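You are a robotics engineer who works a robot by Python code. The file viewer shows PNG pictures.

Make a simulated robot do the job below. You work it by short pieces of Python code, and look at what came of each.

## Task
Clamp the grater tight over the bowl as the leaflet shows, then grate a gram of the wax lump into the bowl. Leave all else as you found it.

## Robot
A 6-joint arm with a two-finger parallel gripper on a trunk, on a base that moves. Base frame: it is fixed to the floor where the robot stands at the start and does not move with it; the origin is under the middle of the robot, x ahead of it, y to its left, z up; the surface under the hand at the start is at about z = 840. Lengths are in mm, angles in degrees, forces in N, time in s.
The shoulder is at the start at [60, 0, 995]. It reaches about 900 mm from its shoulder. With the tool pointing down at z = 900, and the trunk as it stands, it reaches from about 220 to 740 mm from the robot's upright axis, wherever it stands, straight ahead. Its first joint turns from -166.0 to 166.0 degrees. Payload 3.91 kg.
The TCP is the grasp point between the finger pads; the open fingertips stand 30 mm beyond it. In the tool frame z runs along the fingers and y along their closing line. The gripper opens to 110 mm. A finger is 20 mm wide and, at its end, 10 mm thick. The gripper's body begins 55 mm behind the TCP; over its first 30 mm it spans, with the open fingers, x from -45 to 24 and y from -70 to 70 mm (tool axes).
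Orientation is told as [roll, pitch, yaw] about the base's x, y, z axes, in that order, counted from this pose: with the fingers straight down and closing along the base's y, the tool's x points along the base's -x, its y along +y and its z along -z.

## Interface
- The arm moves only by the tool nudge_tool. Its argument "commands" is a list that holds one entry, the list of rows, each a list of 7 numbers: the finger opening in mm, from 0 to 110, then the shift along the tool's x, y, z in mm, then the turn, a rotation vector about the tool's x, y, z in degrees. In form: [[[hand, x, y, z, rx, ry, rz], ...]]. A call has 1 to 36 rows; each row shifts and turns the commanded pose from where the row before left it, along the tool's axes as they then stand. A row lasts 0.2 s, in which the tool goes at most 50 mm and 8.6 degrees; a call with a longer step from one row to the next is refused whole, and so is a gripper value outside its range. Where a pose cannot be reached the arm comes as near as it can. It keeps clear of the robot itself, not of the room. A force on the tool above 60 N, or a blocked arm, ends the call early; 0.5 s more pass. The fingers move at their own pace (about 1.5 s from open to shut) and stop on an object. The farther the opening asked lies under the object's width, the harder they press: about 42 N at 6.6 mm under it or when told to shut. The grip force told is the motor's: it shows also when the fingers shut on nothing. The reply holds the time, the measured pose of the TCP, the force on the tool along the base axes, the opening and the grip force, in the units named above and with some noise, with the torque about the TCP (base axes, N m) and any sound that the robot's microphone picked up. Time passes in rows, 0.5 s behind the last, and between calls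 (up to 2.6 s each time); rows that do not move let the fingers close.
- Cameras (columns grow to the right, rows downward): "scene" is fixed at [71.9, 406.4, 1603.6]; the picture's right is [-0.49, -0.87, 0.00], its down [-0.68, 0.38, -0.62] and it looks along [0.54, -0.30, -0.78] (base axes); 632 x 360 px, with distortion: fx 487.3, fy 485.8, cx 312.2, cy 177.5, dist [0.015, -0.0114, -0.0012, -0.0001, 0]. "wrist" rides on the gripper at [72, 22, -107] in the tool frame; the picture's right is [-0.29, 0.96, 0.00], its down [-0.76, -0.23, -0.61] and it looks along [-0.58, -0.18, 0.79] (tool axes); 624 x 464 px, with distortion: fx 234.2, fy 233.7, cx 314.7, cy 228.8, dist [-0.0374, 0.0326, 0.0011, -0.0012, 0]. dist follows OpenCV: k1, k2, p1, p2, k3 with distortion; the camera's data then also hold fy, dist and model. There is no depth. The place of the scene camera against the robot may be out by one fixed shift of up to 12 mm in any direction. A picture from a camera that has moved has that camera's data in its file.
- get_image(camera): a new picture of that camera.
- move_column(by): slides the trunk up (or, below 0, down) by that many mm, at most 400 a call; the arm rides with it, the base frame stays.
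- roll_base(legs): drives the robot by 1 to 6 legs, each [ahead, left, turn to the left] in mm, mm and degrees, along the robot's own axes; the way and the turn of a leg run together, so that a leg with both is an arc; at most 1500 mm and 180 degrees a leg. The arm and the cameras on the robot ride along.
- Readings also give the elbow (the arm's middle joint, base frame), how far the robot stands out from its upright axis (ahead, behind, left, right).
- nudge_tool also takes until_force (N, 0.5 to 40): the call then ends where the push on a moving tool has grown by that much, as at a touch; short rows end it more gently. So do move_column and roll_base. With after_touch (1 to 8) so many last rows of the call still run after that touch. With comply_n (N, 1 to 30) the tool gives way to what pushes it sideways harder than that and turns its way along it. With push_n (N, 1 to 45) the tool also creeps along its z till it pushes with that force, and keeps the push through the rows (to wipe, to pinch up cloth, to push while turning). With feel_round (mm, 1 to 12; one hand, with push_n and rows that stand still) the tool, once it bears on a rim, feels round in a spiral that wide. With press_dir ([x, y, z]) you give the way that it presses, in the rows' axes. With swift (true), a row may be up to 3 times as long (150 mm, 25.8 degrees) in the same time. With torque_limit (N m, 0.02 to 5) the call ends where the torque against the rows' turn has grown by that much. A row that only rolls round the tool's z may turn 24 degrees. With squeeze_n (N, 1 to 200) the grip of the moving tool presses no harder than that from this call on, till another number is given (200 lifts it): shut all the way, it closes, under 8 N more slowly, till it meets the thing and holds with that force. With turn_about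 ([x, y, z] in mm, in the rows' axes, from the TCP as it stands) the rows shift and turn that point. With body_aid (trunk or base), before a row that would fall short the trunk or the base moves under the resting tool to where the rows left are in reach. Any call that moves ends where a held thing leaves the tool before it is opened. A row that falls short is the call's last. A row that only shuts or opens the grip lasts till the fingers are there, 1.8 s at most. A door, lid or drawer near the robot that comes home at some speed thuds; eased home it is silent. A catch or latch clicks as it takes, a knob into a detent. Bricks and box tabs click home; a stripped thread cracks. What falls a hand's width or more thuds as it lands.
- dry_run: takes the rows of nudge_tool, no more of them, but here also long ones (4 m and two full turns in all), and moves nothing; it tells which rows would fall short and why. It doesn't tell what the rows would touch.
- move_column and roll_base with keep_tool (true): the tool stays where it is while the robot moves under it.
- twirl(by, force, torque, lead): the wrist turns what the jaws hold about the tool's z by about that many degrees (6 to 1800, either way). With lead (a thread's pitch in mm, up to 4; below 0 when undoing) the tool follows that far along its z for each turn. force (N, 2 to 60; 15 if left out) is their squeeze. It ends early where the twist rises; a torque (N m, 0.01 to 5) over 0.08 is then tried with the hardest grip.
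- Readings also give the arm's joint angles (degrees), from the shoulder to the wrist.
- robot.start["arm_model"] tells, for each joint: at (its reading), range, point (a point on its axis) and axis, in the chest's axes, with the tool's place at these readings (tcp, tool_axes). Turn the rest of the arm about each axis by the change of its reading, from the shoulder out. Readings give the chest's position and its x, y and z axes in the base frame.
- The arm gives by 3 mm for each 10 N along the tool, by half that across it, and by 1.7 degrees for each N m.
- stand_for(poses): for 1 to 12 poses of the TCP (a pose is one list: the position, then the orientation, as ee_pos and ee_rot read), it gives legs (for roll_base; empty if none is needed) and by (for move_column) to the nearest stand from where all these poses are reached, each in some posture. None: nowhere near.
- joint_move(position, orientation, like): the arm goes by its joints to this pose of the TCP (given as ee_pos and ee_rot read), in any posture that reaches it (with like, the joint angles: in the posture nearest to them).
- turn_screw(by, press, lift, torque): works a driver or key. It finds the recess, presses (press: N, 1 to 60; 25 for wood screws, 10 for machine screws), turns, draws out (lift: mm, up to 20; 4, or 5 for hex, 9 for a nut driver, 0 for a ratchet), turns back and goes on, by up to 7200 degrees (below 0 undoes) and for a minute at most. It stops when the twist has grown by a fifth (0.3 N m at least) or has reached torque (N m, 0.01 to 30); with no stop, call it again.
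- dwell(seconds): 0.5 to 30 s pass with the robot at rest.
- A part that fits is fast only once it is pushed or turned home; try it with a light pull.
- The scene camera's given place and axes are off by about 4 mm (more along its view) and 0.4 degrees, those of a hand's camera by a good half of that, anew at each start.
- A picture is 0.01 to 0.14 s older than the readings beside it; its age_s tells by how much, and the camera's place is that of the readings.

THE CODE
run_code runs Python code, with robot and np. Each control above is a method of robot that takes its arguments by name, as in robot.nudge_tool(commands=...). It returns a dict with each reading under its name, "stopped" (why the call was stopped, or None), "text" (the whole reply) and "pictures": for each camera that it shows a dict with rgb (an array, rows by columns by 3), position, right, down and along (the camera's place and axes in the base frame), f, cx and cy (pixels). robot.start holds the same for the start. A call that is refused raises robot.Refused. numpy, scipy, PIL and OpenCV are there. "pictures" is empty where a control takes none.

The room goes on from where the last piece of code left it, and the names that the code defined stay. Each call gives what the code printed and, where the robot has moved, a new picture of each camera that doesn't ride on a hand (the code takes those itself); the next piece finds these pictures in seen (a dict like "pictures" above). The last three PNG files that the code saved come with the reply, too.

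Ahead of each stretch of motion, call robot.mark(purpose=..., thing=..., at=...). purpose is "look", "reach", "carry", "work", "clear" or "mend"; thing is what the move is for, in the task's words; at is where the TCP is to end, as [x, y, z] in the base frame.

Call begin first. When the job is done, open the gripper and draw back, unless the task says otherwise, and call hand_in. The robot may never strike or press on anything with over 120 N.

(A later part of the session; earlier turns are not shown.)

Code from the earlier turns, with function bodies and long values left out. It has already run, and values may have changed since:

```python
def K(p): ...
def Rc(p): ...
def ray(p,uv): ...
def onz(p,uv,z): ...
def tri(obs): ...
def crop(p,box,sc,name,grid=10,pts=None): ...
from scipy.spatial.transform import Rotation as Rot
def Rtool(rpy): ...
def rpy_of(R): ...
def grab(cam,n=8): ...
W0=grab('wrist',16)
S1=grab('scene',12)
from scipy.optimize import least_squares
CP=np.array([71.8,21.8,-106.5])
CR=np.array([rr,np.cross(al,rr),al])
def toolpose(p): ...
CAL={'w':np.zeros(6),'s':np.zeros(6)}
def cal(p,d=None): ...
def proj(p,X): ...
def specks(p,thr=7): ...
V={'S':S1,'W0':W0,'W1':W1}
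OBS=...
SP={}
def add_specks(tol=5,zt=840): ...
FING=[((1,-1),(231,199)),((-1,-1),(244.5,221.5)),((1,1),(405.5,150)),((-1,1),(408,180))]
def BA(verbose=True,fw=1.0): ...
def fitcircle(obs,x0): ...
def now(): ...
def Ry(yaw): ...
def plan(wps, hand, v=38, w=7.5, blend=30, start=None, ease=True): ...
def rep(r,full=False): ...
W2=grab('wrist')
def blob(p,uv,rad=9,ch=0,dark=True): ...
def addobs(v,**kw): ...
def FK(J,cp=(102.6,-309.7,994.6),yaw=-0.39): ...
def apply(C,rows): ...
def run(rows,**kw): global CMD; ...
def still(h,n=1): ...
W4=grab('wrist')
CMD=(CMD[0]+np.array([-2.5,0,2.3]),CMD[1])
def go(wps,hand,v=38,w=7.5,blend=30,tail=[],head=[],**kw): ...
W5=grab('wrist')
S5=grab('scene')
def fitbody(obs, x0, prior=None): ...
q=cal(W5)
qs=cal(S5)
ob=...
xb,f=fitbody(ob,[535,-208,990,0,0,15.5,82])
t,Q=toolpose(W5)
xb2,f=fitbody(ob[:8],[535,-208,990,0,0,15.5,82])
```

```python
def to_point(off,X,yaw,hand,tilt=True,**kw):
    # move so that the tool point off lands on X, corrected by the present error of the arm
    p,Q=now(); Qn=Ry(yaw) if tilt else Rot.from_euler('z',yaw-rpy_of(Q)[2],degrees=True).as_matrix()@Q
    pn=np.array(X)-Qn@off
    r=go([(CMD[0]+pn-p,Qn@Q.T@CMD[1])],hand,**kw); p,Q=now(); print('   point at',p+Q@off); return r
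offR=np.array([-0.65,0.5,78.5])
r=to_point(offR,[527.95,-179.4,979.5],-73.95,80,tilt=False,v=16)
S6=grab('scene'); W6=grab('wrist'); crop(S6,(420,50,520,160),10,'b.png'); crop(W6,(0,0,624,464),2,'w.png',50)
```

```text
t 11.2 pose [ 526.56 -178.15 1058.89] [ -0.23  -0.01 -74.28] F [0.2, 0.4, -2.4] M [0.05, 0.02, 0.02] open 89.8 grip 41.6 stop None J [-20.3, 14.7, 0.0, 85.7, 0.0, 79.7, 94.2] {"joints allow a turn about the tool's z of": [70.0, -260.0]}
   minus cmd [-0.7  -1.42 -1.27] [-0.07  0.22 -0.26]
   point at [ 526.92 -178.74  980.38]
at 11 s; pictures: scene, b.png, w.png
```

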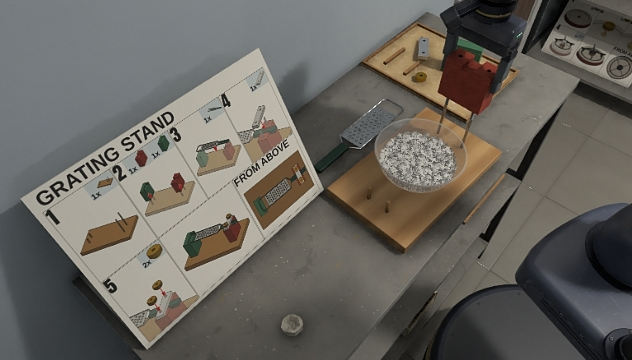

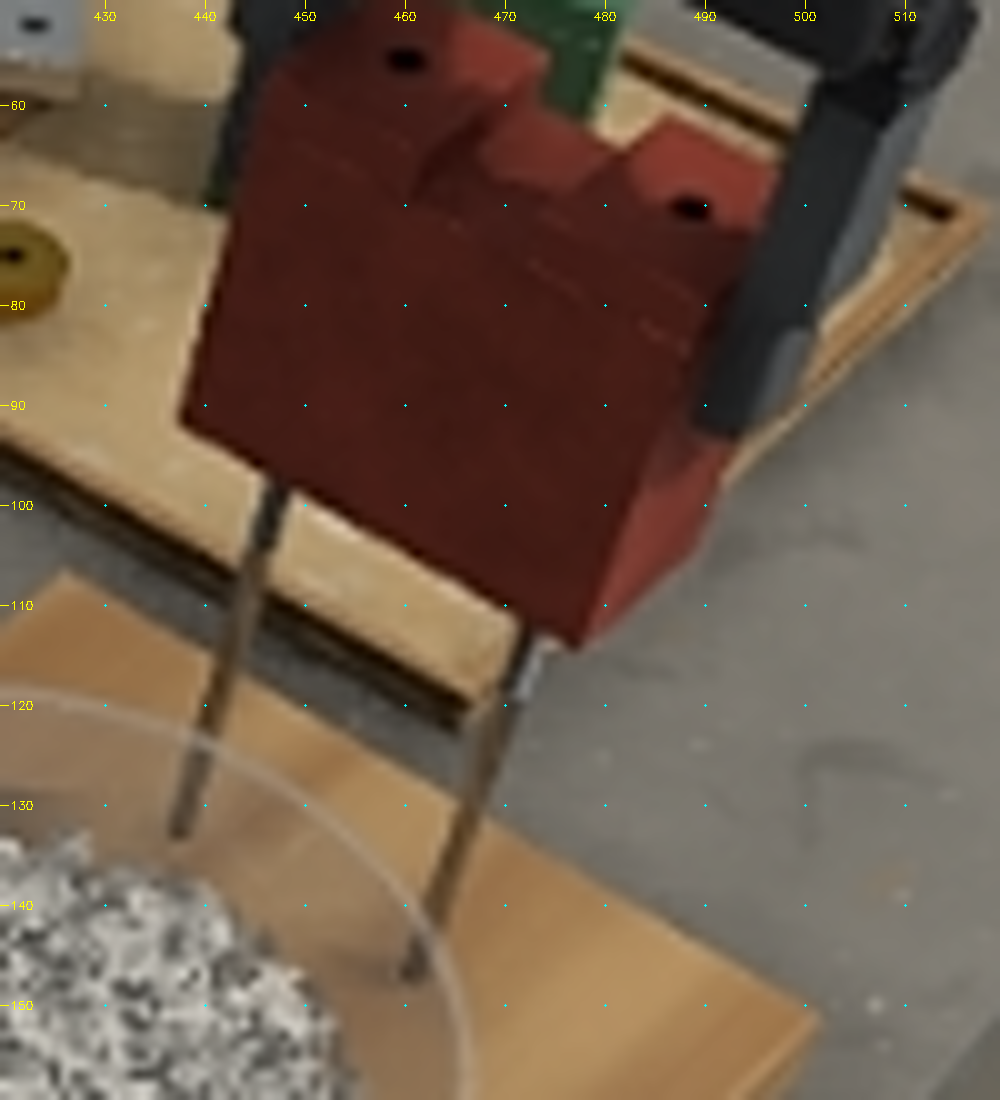

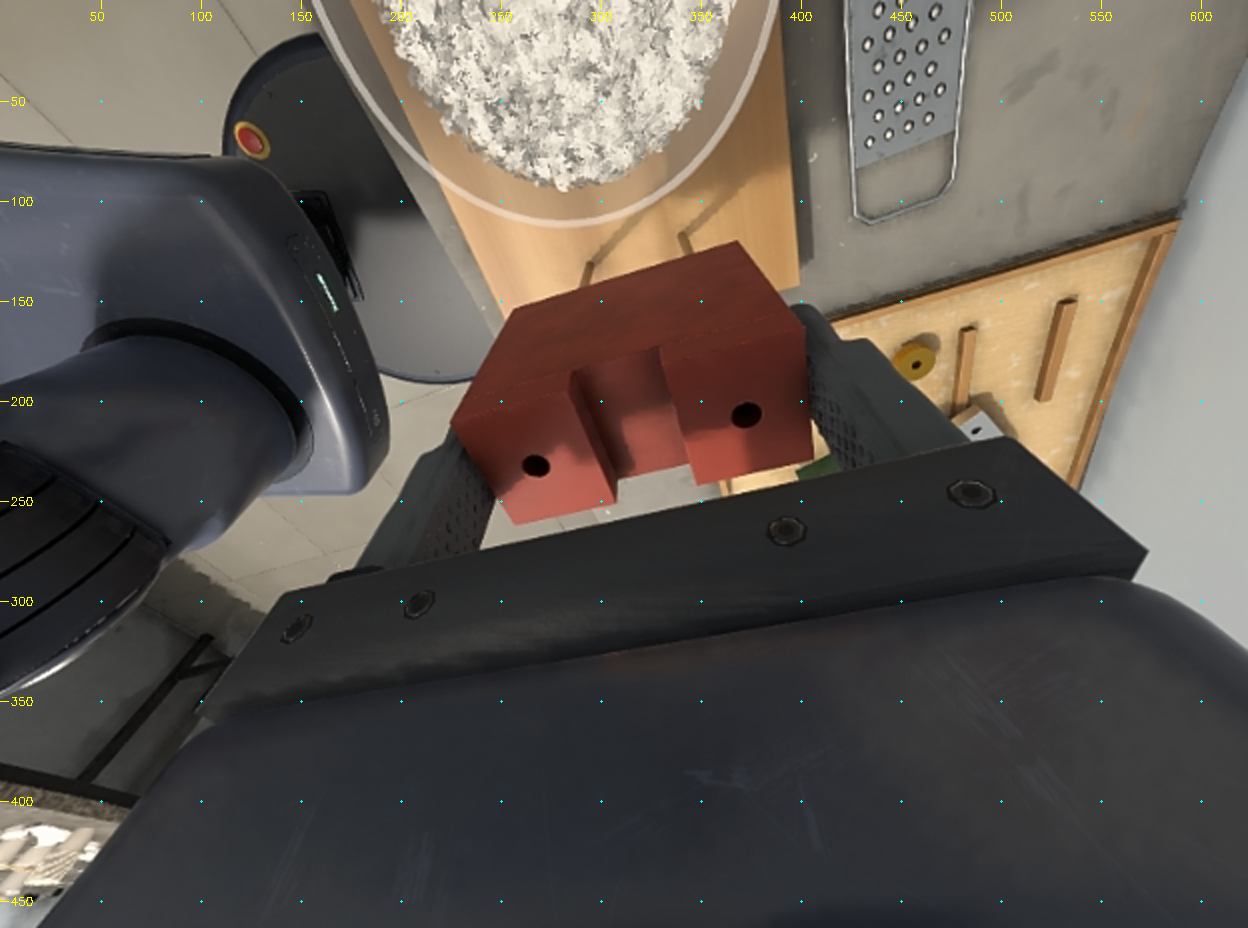

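```python
def Rz(a): return Rot.from_euler('z',a,degrees=True).as_matrix()
def rel(steps,hand,**kw):
    p,Q=CMD; w=[]
    for s in steps:
        p=p+np.array(s[:3]); Q=Rz(s[3] if len(s)>3 else 0)@Q; w.append((p,Q))
    return go(w,hand,**kw)
r=rel([(0.9,-0.6,-3,0.25),(0,0,-13)],80,v=3,blend=1,until_force=5)
p,Q=now(); print(p+Q@offR)
```

```text
t 12.9 pose [ 529.11 -177.28 1043.58] [ -0.09  -0.12 -73.8 ] F [-0.1, -0.3, -2.4] M [-0.04, 0.0, -0.02] open 89.8 grip 41.6 stop None J [-20.4, 15.7, 0.0, 87.3, 0.0, 77.1, 93.8] {"joints allow a turn about the tool's z of": [70.0, -260.0]}
   minus cmd [ 0.96  0.05 -0.58] [-0.14  0.05 -0.03]
[ 529.71 -177.96  965.07]
at 13 s; pictures: scene
```

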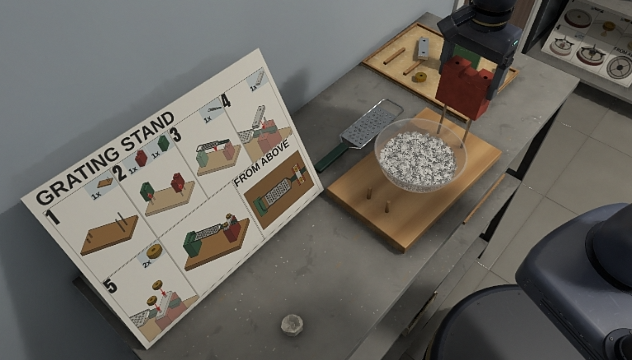

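```python
r=rel([(0,0,-102)],80,v=5,until_force=7)
p,Q=now(); print(p+Q@offR)
W7=grab('wrist'); crop(W7,(0,0,624,464),2,'w.png',50)
```

```text
t 17.6 pose [ 528.27 -177.48  943.11] [ -0.21  -0.19 -73.76] F [0.1, -0.4, 3.8] M [-0.03, -0.13, 0.0] open 89.8 grip 41.6 stop None J [-20.4, 22.7, 0.0, 97.1, -0.1, 60.4, 93.9] {"joints allow a turn about the tool's z of": [70.0, -260.0]}
   minus cmd [ 0.12 -0.15  0.96] [-0.24  0.15  0.01]
[ 528.73 -178.3   864.61]
at 18 s; pictures: scene, w.png
```

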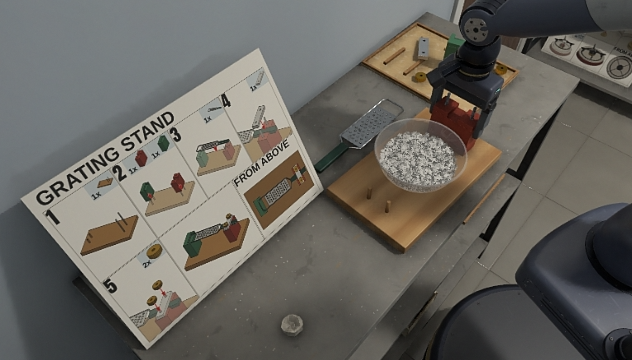

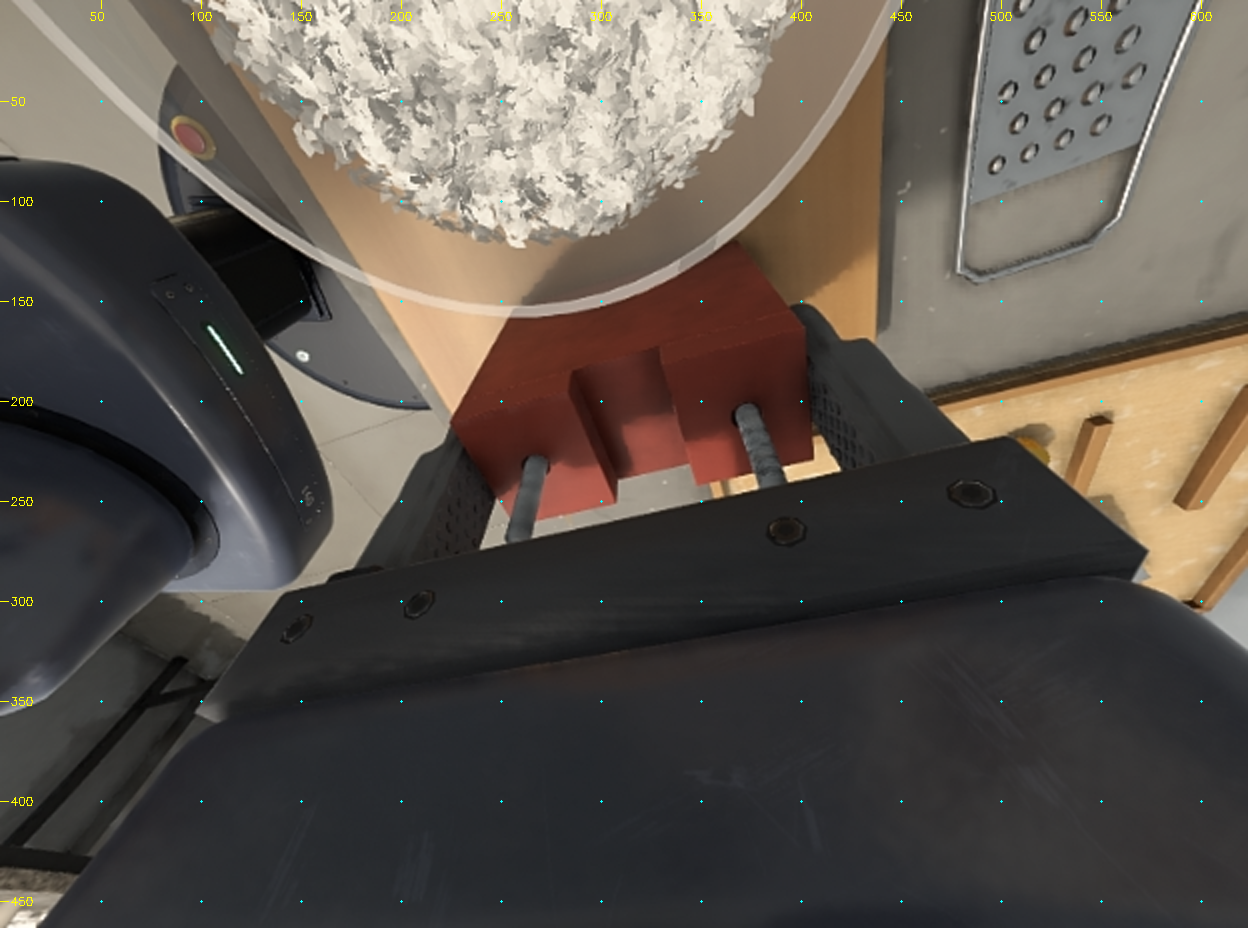

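```python
qs=cal(S1); G=np.array([onz(qs,uv,929.5) for uv in [(448,42.3),(481.3,51.3),(485.8,42),(451.5,32.7)]]); print(G,G.mean(0))
gc=G.mean(0)
robot.mark(purpose='clear',thing='red block',at=[528,-178,1020])
c=CMD[0]
rows=still(110,1)+plan([([c[0],c[1],1028],CMD[1]),([gc[0]-40,gc[1]+40,1015],-60),([gc[0],gc[1],980],-57)],110,blend=18,start=CMD)
robot.mark(purpose='reach',thing='green block',at=[float(gc[0]),float(gc[1]),924])
r=run(rows)
W8=grab('wrist'); crop(W8,(0,0,624,464),2,'w.png',50); crop(W8,(230,90,430,260),7,'a.png'); S8=grab('scene')
```

```text
[[ 728.7  -323.19  929.5 ]
 [ 665.91 -366.19  929.5 ]
 [ 687.21 -398.48  929.5 ]
 [ 753.76 -354.01  929.5 ]] [ 708.9  -360.47  929.5 ]
t 21.7 pose [ 709.3  -362.23  979.09] [ -0.11   0.12 -57.34] F [-0.7, -0.6, -0.8] M [-0.02, -0.01, 0.03] open 109.8 grip 0.2 stop None J [5.1, 43.0, 0.0, 58.4, 0.1, 78.7, 51.8] {"joints allow a turn about the tool's z of": [120.0, -220.0]}
   minus cmd [ 0.4  -1.76 -0.91] [ 0.04  0.16 -0.34]
at 22 s; pictures: scene, w.png, a.png
```

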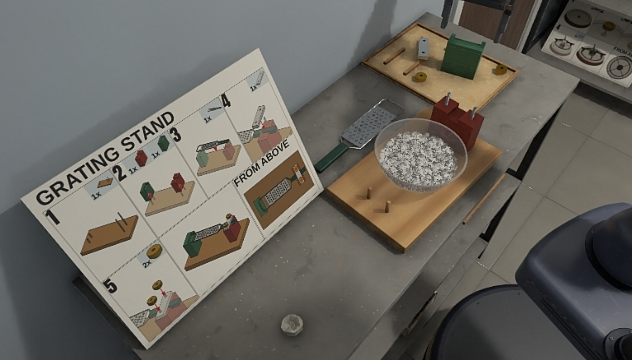

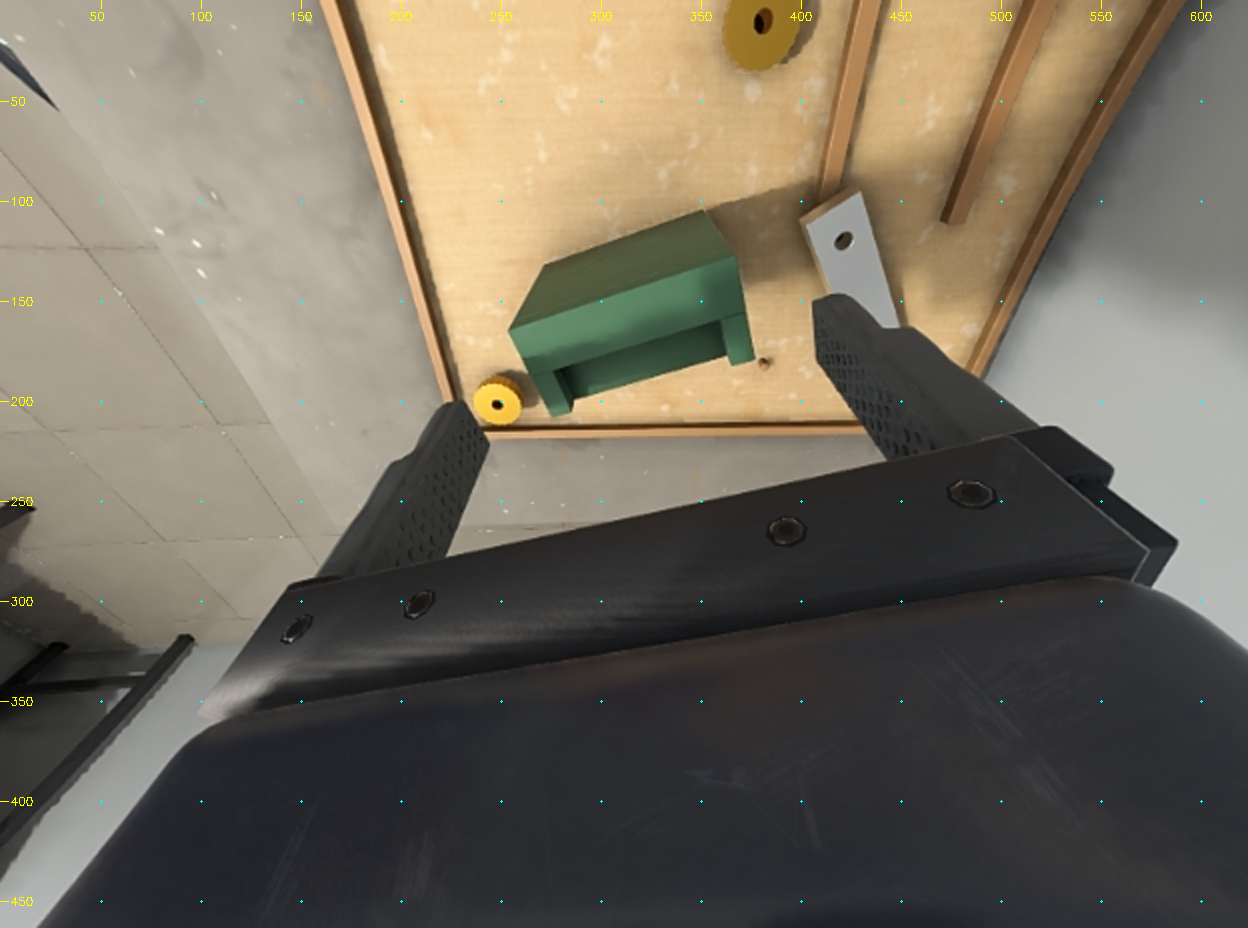

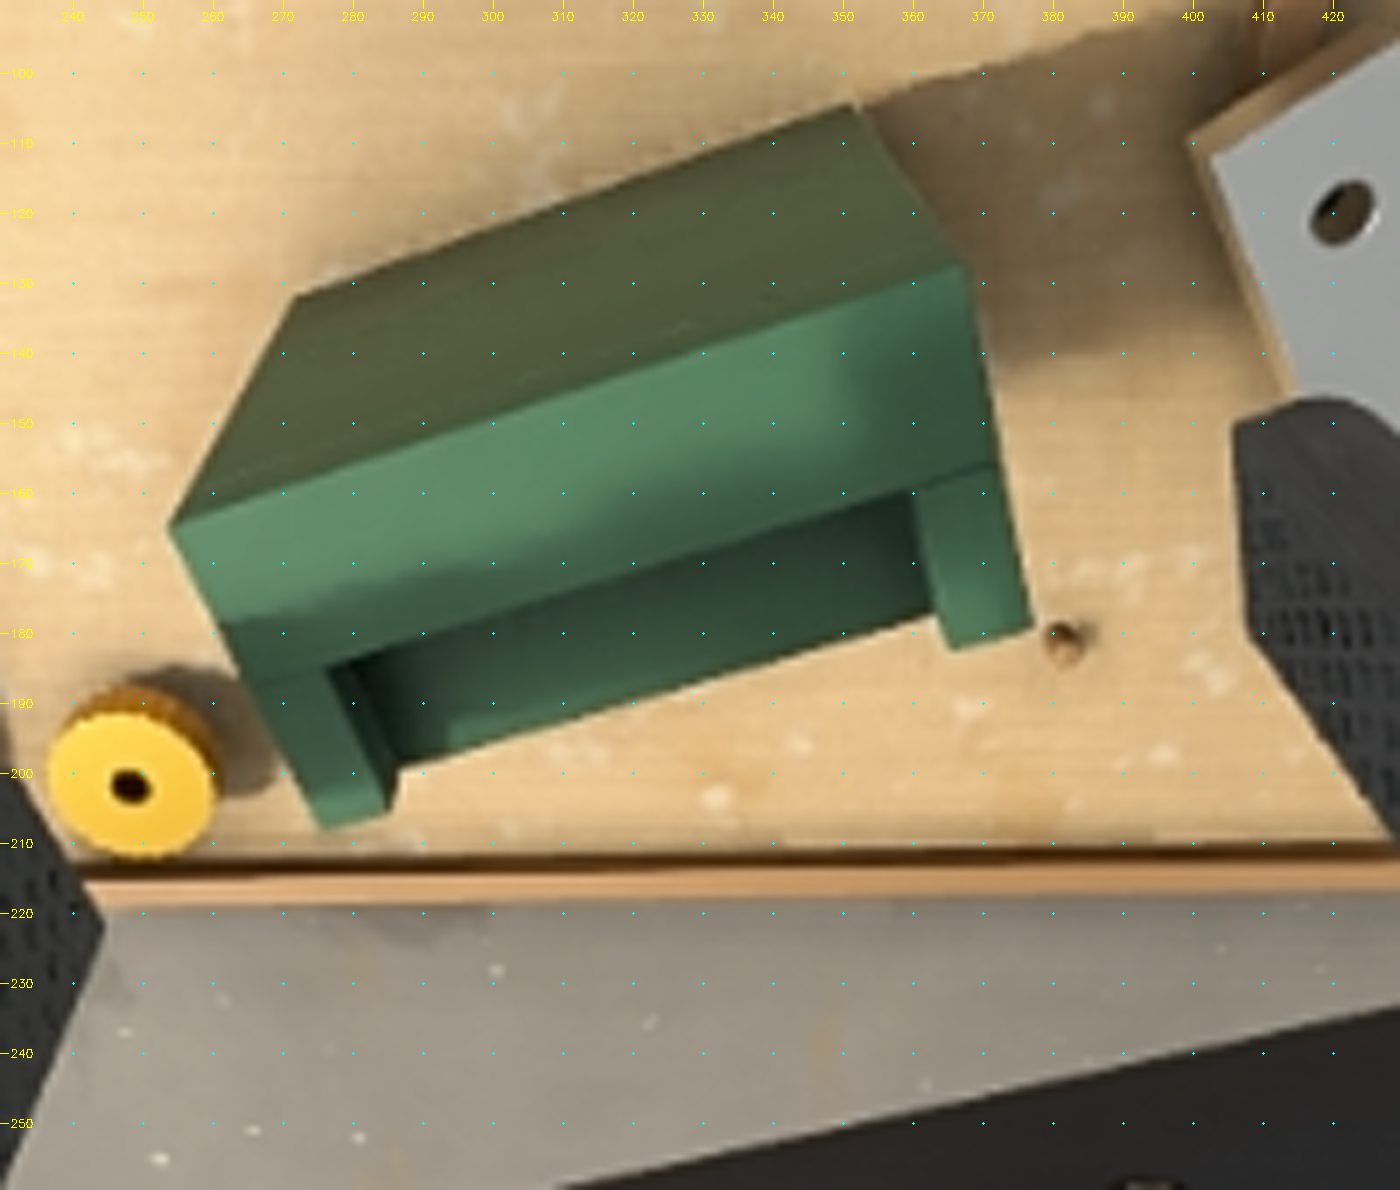

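```python
import inspect
PV=np.array([.8,.8,.8,.12,.12,.12])
def BA(verbose=True,show=None):
    names=[k for k in OBS if len(OBS[k])>1]; vn=list(V)
    X0=[tri([(cal(V[v]),uv) for v,uv in OBS[k].items()])[0] for k in names]
    idx={v:[i for i,k in enumerate(names) if v in OBS[k]] for v in vn}
    uvs={v:np.array([OBS[names[i]][v] for i in idx[v]]) for v in vn}
    sp=[i for i,k in enumerate(names) if k.startswith('sp')]
    nv=len(vn); o=16+6*nv; ix=names.index
    def res(x,det=False):
        X=x[o:].reshape(-1,3); out=[]; D={}
        for j,v in enumerate(vn):
            e=x[16+6*j:22+6*j]
            q=cal(V[v],(x[:6] if V[v]['f']<300 else x[6:12])+e)
            out.append(e/PV/(np.array([2,2,1,1,1,2]) if v=='W0' else 1))
            if idx[v]: D[v]=(proj(q,X[idx[v]])-uvs[v]); out.append(D[v].ravel()/0.3)
        out+= [x[:6]/np.array([2.5,2.5,2.5,.25,.25,.25]),x[6:12]/np.array([8,8,8,.4,.4,.4]),(X[sp,2]-x[12])/0.2,[(x[12]-840)/5]]
        for a in ('rodN','rodF','pegN','pegF'): out.append((X[ix(a+'t')]-X[ix(a+'b')])[:2]/0.3)
        for a,b in (('rodNt','rodFt'),('redhole','redhole2'),('bar1','bar2')): out.append([(np.linalg.norm(X[ix(a)]-X[ix(b)])-58)/0.2,(X[ix(a)]-X[ix(b)])[2]/0.2])
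        t,Rt=toolpose(W0); q=cal(W0,x[:6])
        F=np.array([t+Rt@np.array([a*(10+x[13]),b*(55.15+x[14]),30+x[15]]) for (a,b),_ in FING])
        fr=proj(q,F)-np.array([u for _,u in FING]); out+=[fr.ravel()/0.5,x[13:16]/np.array([.5,2,1])]
        if det: return D,fr
        return np.concatenate(out)
    x0=np.r_[CAL['w'],CAL['s'],840,0,0,0,np.zeros(6*nv),np.ravel(X0)]
    s=least_squares(res,x0,loss='soft_l1',f_scale=1.5,max_nfev=25)
    x=s.x; CAL['w']=x[:6].copy(); CAL['s']=x[6:12].copy()
    sd=np.sqrt(np.diag(np.linalg.inv(s.jac.T@s.jac)))
    D,fr=res(x,True); PT=dict(zip(names,x[o:].reshape(-1,3)))
    for j,v in enumerate(vn): QV[v]=cal(V[v],(x[:6] if V[v]['f']<300 else x[6:12])+x[16+6*j:22+6*j])
    if verbose:
        print('w',x[:6],sd[:6],'\ns',x[6:12],'table',x[12],'fing',x[13:16])
        for j,v in enumerate(vn):
            if v in D: print(v,len(D[v]),'rms %.2f'%np.sqrt((D[v]**2).mean()),x[16+6*j:22+6*j])
        for i,k in enumerate(names):
            if not k.startswith('sp') and (show is None or k.startswith(show)): print(k,PT[k],'max res %.1f'%max(np.abs(D[v][idx[v].index(i)]).max() for v in OBS[k]))
    return PT
QV={}
V['W8']=W8
addobs('W8',gc=(253.3,164.7),gc2=(276,208.3),gc3=(367.3,127.3),gc4=(377.5,178.8),gb=(271.5,131.8),gb3=(351.7,104),nutB=blob(W8,(248.2,202),6),bar1=blob(W8,(421.5,120),9),bc1=(402.5,112.3))
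addobs('S',gc3=(448,42.3),gb3=(439.7,69.7),nutB=blob(S8,(500,68),3)); addobs('W2',gb3=(330,228))
print(OBS['nutB']); print(add_specks()); PT=BA(show=('g','rod','peg','nut','bar'))
q=QV['W8']; G=np.array([onz(q,OBS[k]['W8'],PT['gc'][2]) for k in ('gc','gc2','gc4','gc3')]); print(G,G.mean(0))
for i in range(4): d=G[(i+1)%4]-G[i]; print(np.linalg.norm(d),np.degrees(np.arctan2(d[1],d[0])))
```

```text
{'W2': (216.9776382446289, 187.2853865623474), 'W1': (316.4018678665161, 219.4298014640808), 'W3': (198.1808376312256, 214.08103561401367), 'W8': (248.17386198043823, 201.97132349014282), 'S': (500.0, 68.0)}
28
w [-3.15 -2.45  1.28  0.09 -0.04 -0.1 ] [0.65 0.39 1.39 0.09 0.1  0.12] 
s [-9.11  4.61 -1.99 -0.37 -0.36 -0.08] table 841.615866831483 fing [-0.17  1.52 -0.18]
S 35 rms 0.34 [-0.07  0.04 -0.02 -0.03 -0.03 -0.01]
W0 16 rms 0.12 [ 0.18 -0.19 -1.02  0.06  0.05 -0.09]
W1 26 rms 0.09 [ 0.4  -0.2  -0.18 -0.09  0.07 -0.  ]
W2 28 rms 0.10 [ 0.33  0.16  0.8  -0.02 -0.    0.09]
W3 19 rms 0.05 [-0.87  0.52  0.82 -0.02  0.   -0.02]
W5 12 rms 0.42 [ 0.12  0.14  0.06  0.04 -0.14 -0.06]
W8 18 rms 0.07 [-0.79 -0.21 -0.46  0.   -0.03 -0.01]
rodNb [ 500.43 -186.9   866.09] max res 0.3
rodFb [ 555.87 -171.15  866.49] max res 0.3
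rodNt [ 500.13 -187.11  975.53] max res 0.3
pegNb [443.35  37.31 866.33] max res 0.4
pegFb [485.6   49.19 866.76] max res 0.3
pegNt [443.22  37.2  894.98] max res 0.2
pegFt [485.45  49.06 894.32] max res 0.4
nutA [ 727.19 -259.6   861.1 ] max res 0.1
nutB [ 654.   -443.57  861.4 ] max res 1.6
gc [ 664.95 -366.58  930.37] max res 0.4
gc2 [ 686.31 -397.87  929.78] max res 0.1
rodFt [ 555.88 -171.25  975.55] max res 0.1
bar1 [ 793.57 -315.25  860.04] max res 1.1
bar2 [ 836.82 -353.63  859.78] max res 1.3
gc3 [ 731.09 -322.6   928.23] max res 1.0
gb3 [ 730.92 -322.16  847.74] max res 0.7
[[ 664.89 -366.58  930.37]
 [ 686.33 -397.48  930.37]
 [ 751.69 -352.66  930.37]
 [ 730.58 -322.19  930.37]] [ 708.37 -359.73  930.37]
37.61485169370047 -55.24688096541898
79.25700216498126 34.44263923699828
37.07073994510516 124.71255703541571
79.28806020321112 -145.95045245392777
at 22 s; pictures: none, as the robot has not moved
```

```python
del OBS['nutB']['S']
r=go([([708.3,-359.0,925],-55.6)],96,v=25,tail=still(70))
W9=grab('wrist'); crop(W9,(200,100,460,290),5,'w.png')
```

```text
t 23.4 pose [ 707.99 -360.26  922.42] [ -0.34   0.26 -55.44] F [-0.4, -0.1, 0.4] M [-0.01, 0.05, -0.01] open 79.8 grip 41.3 stop None J [4.8, 46.2, 0.0, 63.3, 0.0, 70.9, 50.2] {"joints allow a turn about the tool's z of": [120.0, -220.0]}
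   minus cmd [-0.31 -1.26 -2.58] [0.02 0.43 0.16]
at 23 s; pictures: scene, w.png
```

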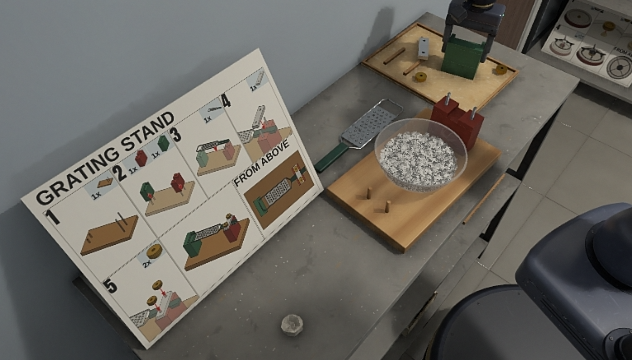

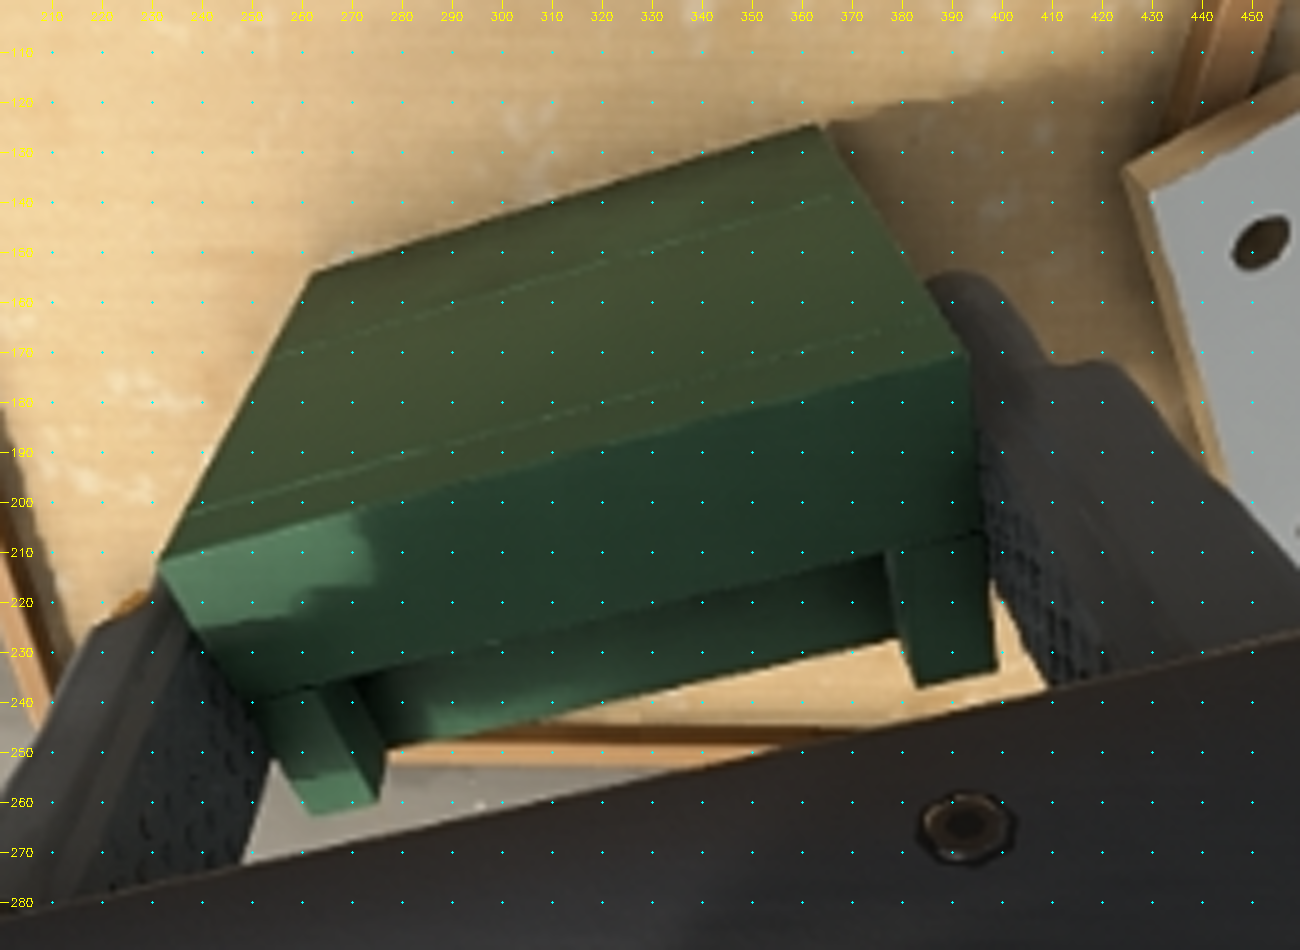

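```python
robot.mark(purpose='carry',thing='green block onto the short pegs',at=[464,43,941])
r=go([([708.3,-359,1000],-55.6),([612,-165,1078],-66),([468.5,28.5,1018],-74.2)],70,blend=50,v=44)
W10=grab('wrist'); S10=grab('scene'); crop(W10,(0,0,624,464),2,'w.png',50); crop(W10,(210,80,430,280),7,'a.png'); crop(S10,(340,100,460,230),9,'b.png')
```

```text
t 27.4 pose [ 469.92   26.66 1017.99] [ -0.4    0.05 -74.13] F [-0.8, 0.5, -1.9] M [-0.01, 0.0, 0.0] open 79.8 grip 41.7 stop None J [-47.9, 26.8, 0.0, 77.2, 0.3, 76.2, 121.6] {"joints allow a turn about the tool's z of": [50.0, -290.0]}
   minus cmd [ 1.42 -1.84 -0.01] [-0.06  0.4   0.07]
at 27 s; pictures: scene, w.png, a.png, b.png
```

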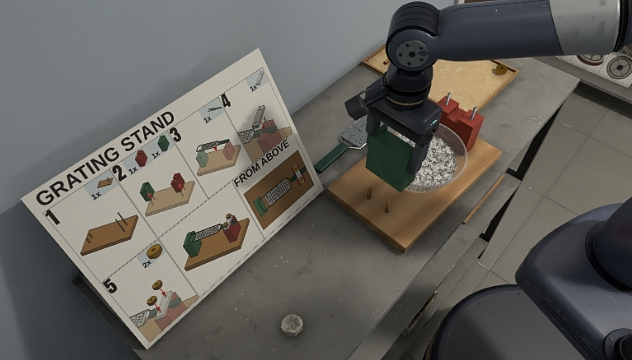

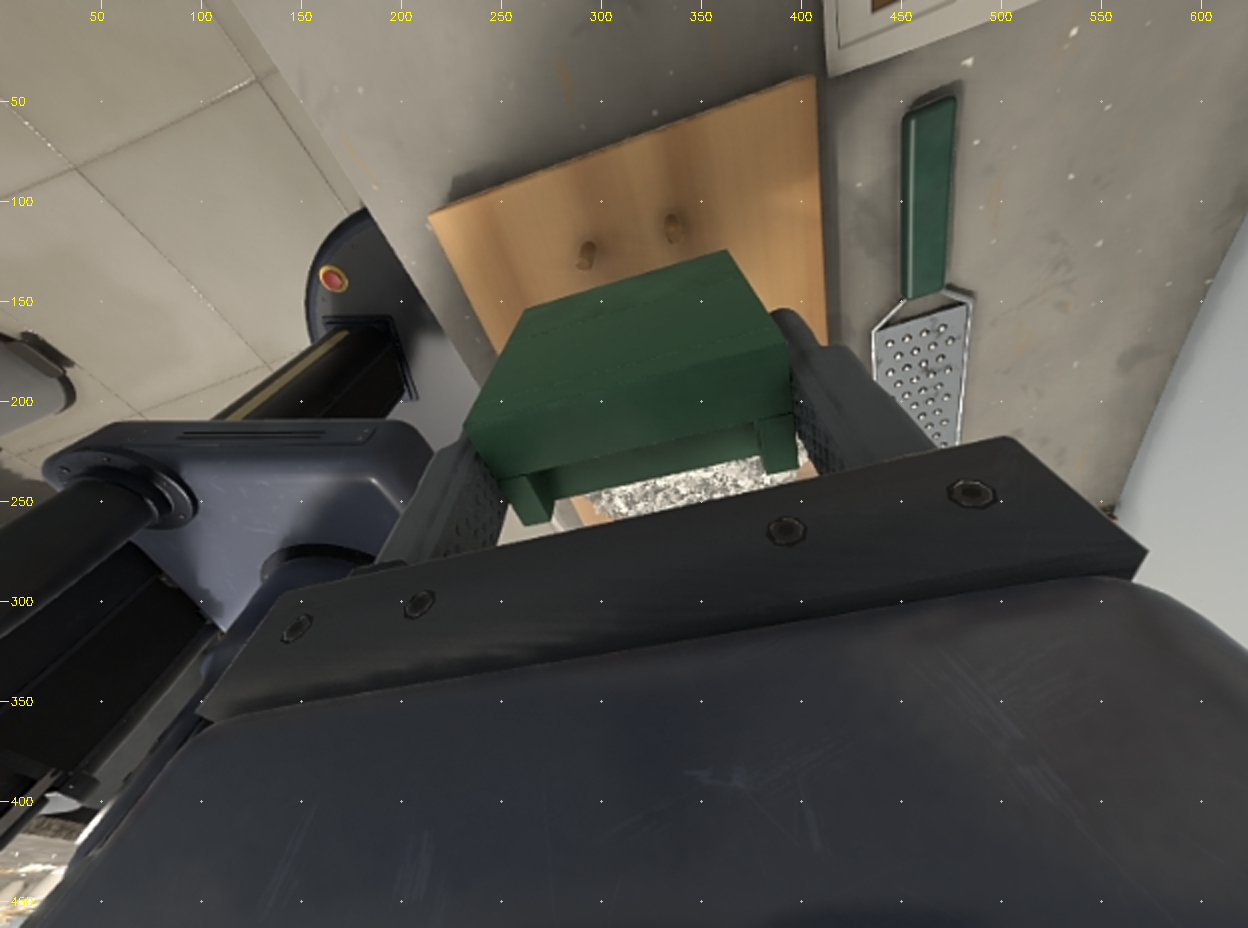

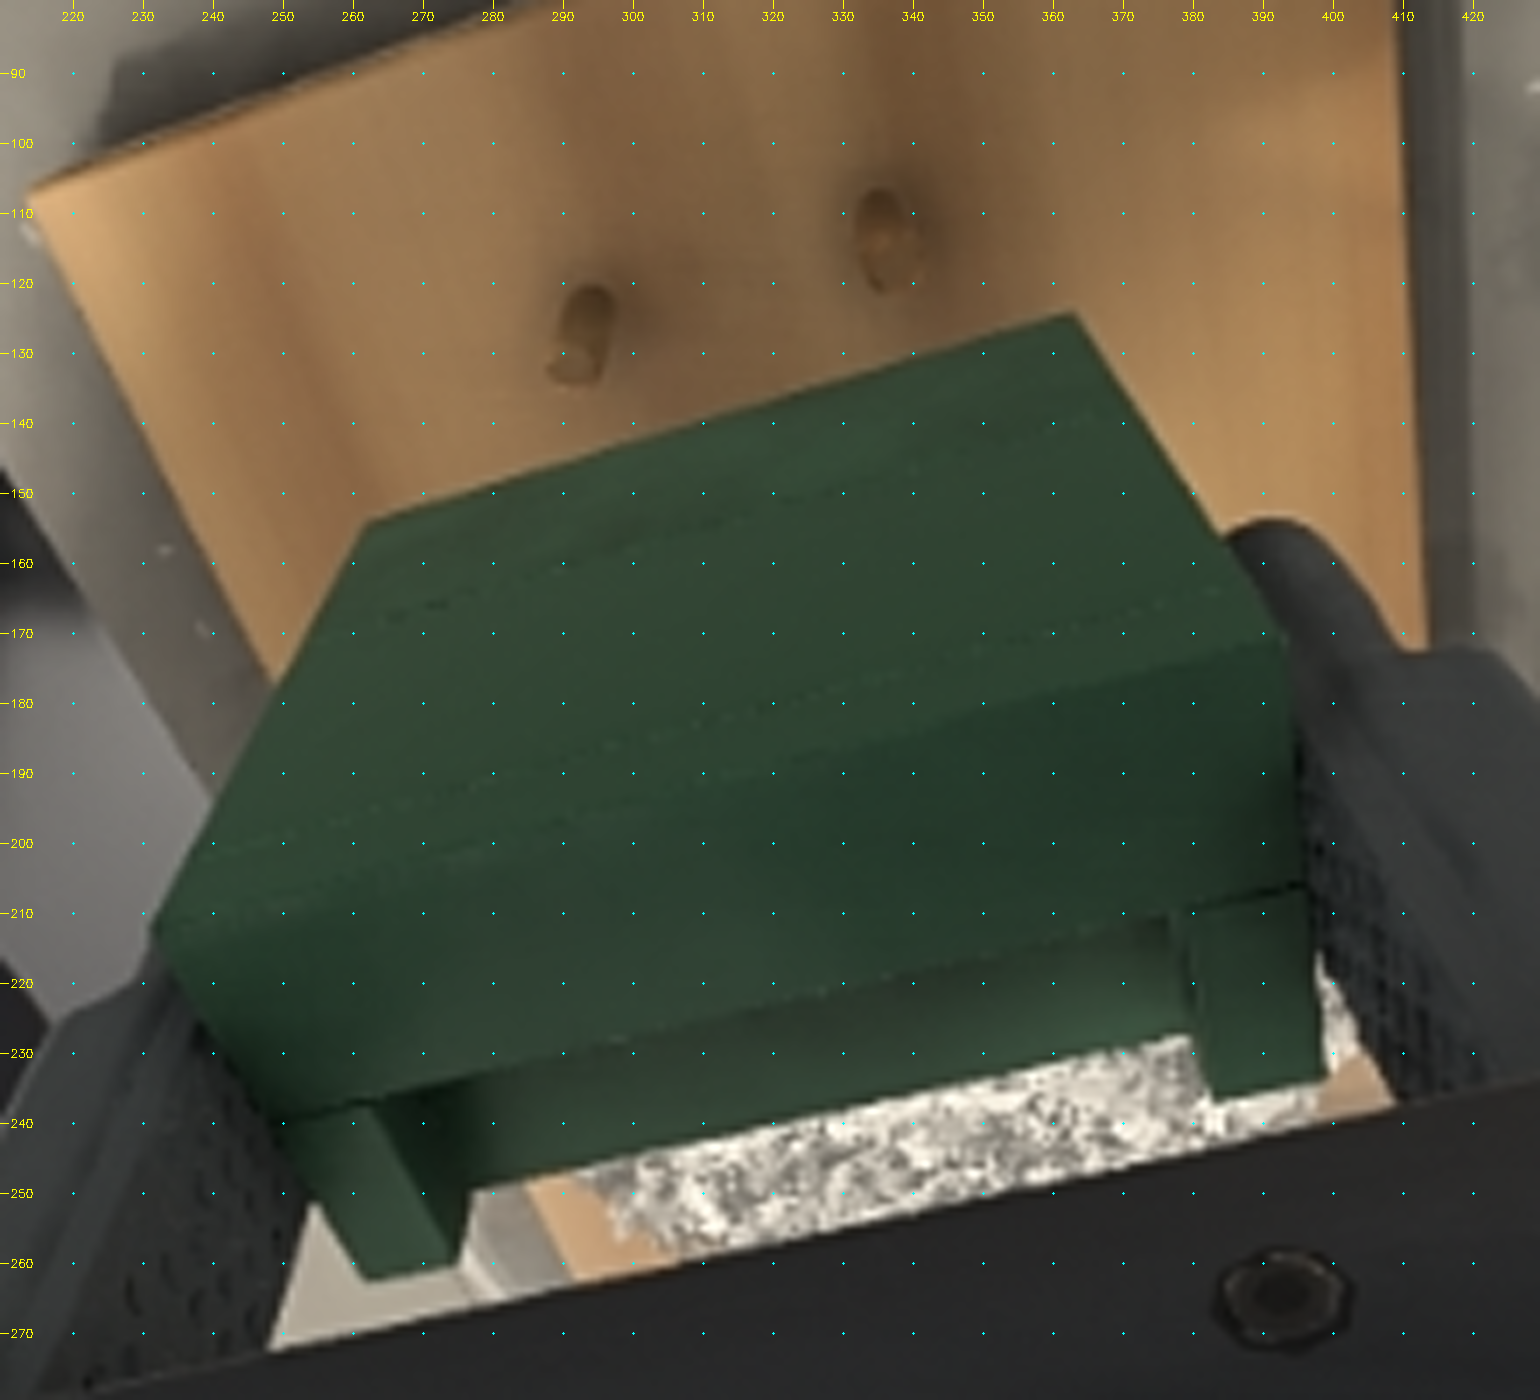

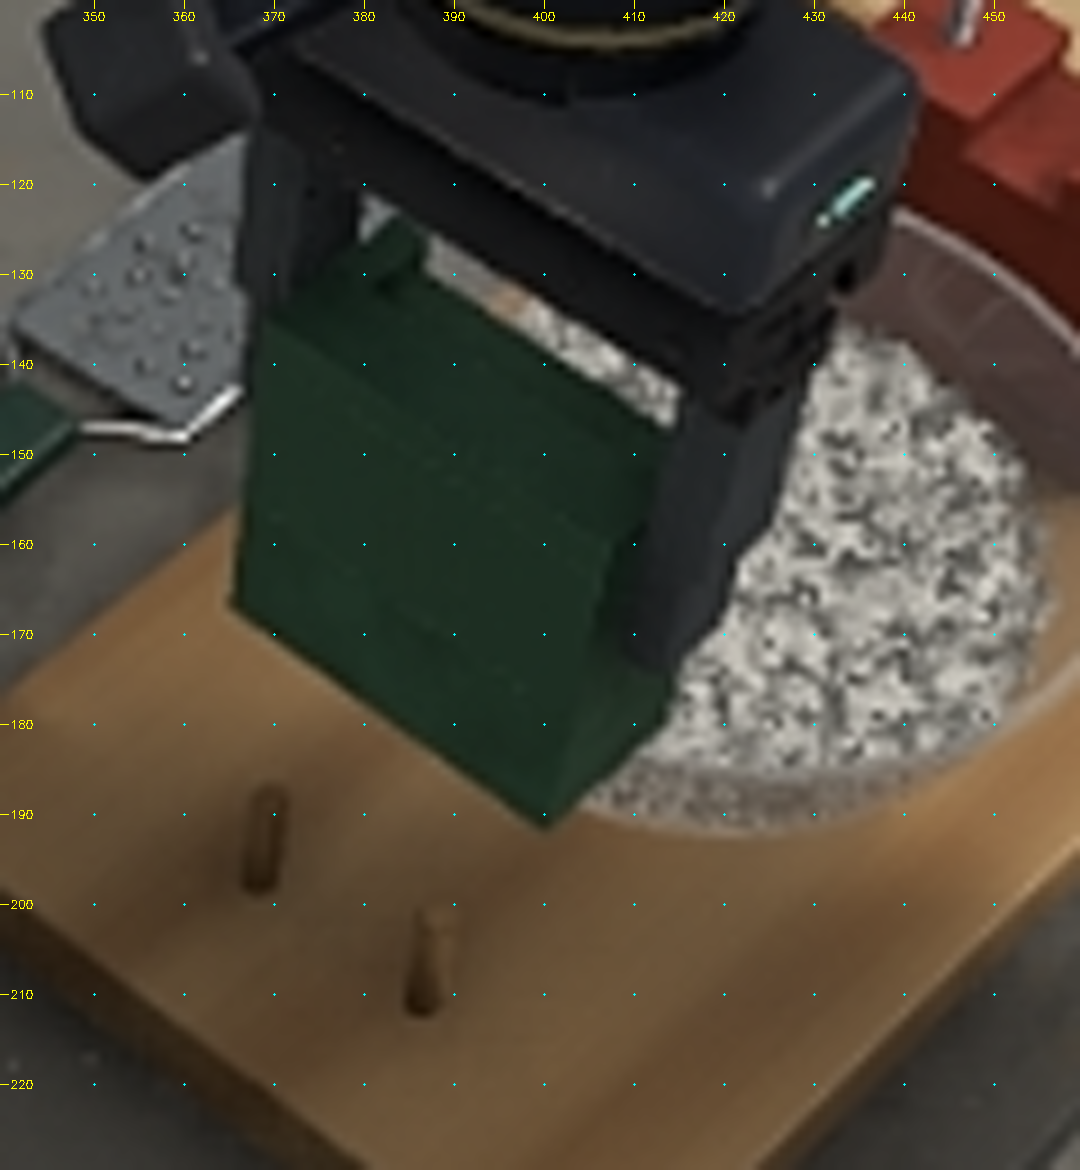

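```python
V['W10']=W10
crop(W10,(390,0,520,230),6,'a.png')
im=W10['rgb'][100:140,280:350].astype(float); im=(im-im.min())/(np.ptp(im))*255
crop({'rgb':np.pad(im.astype(np.uint8),((100,0),(280,0),(0,0)))},(280,100,350,140),20,'b.png',5)
addobs('W10',pegNb=(294.2,123.3),pegFb=(335.3,109.8),pegNt=(291.7,131.2),pegFt=(337,117.6),cFL=(407.3,37.5),cNL=(212.7,107),g10a=(262,154),g10b=(363.2,123.7))
addobs('S',cNL=(404.7,247.8),g10a=(400,192),g10b=(364.8,167))
print(add_specks()); PT=BA(show=('g1','rod','peg','c'))
q=QV['W10']; qs=QV['S']
ob=[(q,lambda x:(-40,x[7],0),(262,154)),(q,lambda x:(40,x[7],0),(363.2,123.7)),(q,lambda x:(-40,x[7],x[6]),(230.7,212.3)),(q,lambda x:(40,x[7],x[6]),(393.3,170)),
(q,lambda x:(-40,-x[7],x[6]),(261.8,262.8)),(q,lambda x:(40,-x[7],x[6]),(399.5,233.7)),(qs,lambda x:(-40,x[7],0),(400,192)),(qs,lambda x:(40,x[7],0),(364.8,167))]
xg,f=fitbody(ob,[470,27,940,0,0,15.8,82,19]); print(xg,f)
def toolof(q):
    Rt=Rc(q).T@CR@Rot.from_rotvec(np.radians(CAL['w'][3:])).as_matrix().T; return q['position']-Rt@(CP+CAL['w'][:3]),Rt
t,Q=toolof(q); print(t,rpy_of(Q),Q.T@(xg[:3]-t))
for k in 'bt':
    a,b=PT['pegN'+k],PT['pegF'+k]; print((a+b)/2,np.linalg.norm(a-b),np.degrees(np.arctan2(*(b-a)[1::-1])))
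```

```text
28
w [-3.42 -2.43  1.9   0.1  -0.07 -0.02] [0.64 0.37 1.41 0.07 0.09 0.11] 
s [-7.25  4.67 -0.09 -0.24 -0.34 -0.2 ] table 840.9751215195594 fing [-0.21  1.26 -0.24]
S 38 rms 0.26 [-0.06  0.04 -0.   -0.02 -0.03 -0.02]
W0 16 rms 0.18 [-0.54  0.18 -1.07  0.03  0.03  0.02]
W1 24 rms 0.07 [ 0.56 -0.04 -0.31 -0.07  0.07  0.02]
W2 27 rms 0.09 [ 0.34  0.02  0.78 -0.03 -0.    0.11]
W3 20 rms 0.04 [-0.87  0.4   0.79 -0.03 -0.   -0.  ]
W5 12 rms 0.42 [ 0.16  0.68 -0.13  0.   -0.09 -0.07]
W8 17 rms 0.07 [-0.85 -0.02 -0.54 -0.01 -0.02  0.  ]
W10 10 rms 0.19 [-0.06 -0.97  0.46  0.1  -0.04 -0.04]
cNR [ 451.19 -251.24  864.37] max res 0.0
cFL [546.47 105.62 863.7 ] max res 0.5
cFR [ 632.46 -201.14  863.66] max res 0.3
rodNb [ 501.14 -186.74  865.69] max res 0.3
rodFb [ 556.57 -171.13  865.96] max res 0.5
rodNt [ 500.78 -186.97  975.21] max res 0.3
pegNb [445.07  37.85 865.33] max res 0.3
pegFb [487.18  49.71 865.67] max res 0.6
pegNt [444.95  37.69 894.15] max res 0.3
pegFt [486.96  49.16 894.09] max res 0.3
rodFt [ 556.56 -171.23  975.23] max res 0.2
cNL [364.52  54.71 864.71] max res 0.1
g10a [425.69  33.62 942.35] max res 0.1
g10b [502.48  54.73 941.42] max res 0.1
[469.03  26.02 941.67  -0.1    0.13  15.54  83.05  18.74] [-0.07 -0.01  0.11 -0.02  0.05 -0.06 -0.04  0.04 -0.05  0.07  0.05 -0.04  0.26  0.2  -0.11 -0.06]
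[ 468.89   26.23 1017.62] [ -0.5    0.02 -74.09] [-0.25  0.73 75.94]
[466.13  43.78 865.5 ] 43.74443884572388 15.73088143816345
[465.95  43.42 894.12] 43.54855000716336 15.278489767543512
at 27 s; pictures: a.png, b.png
```

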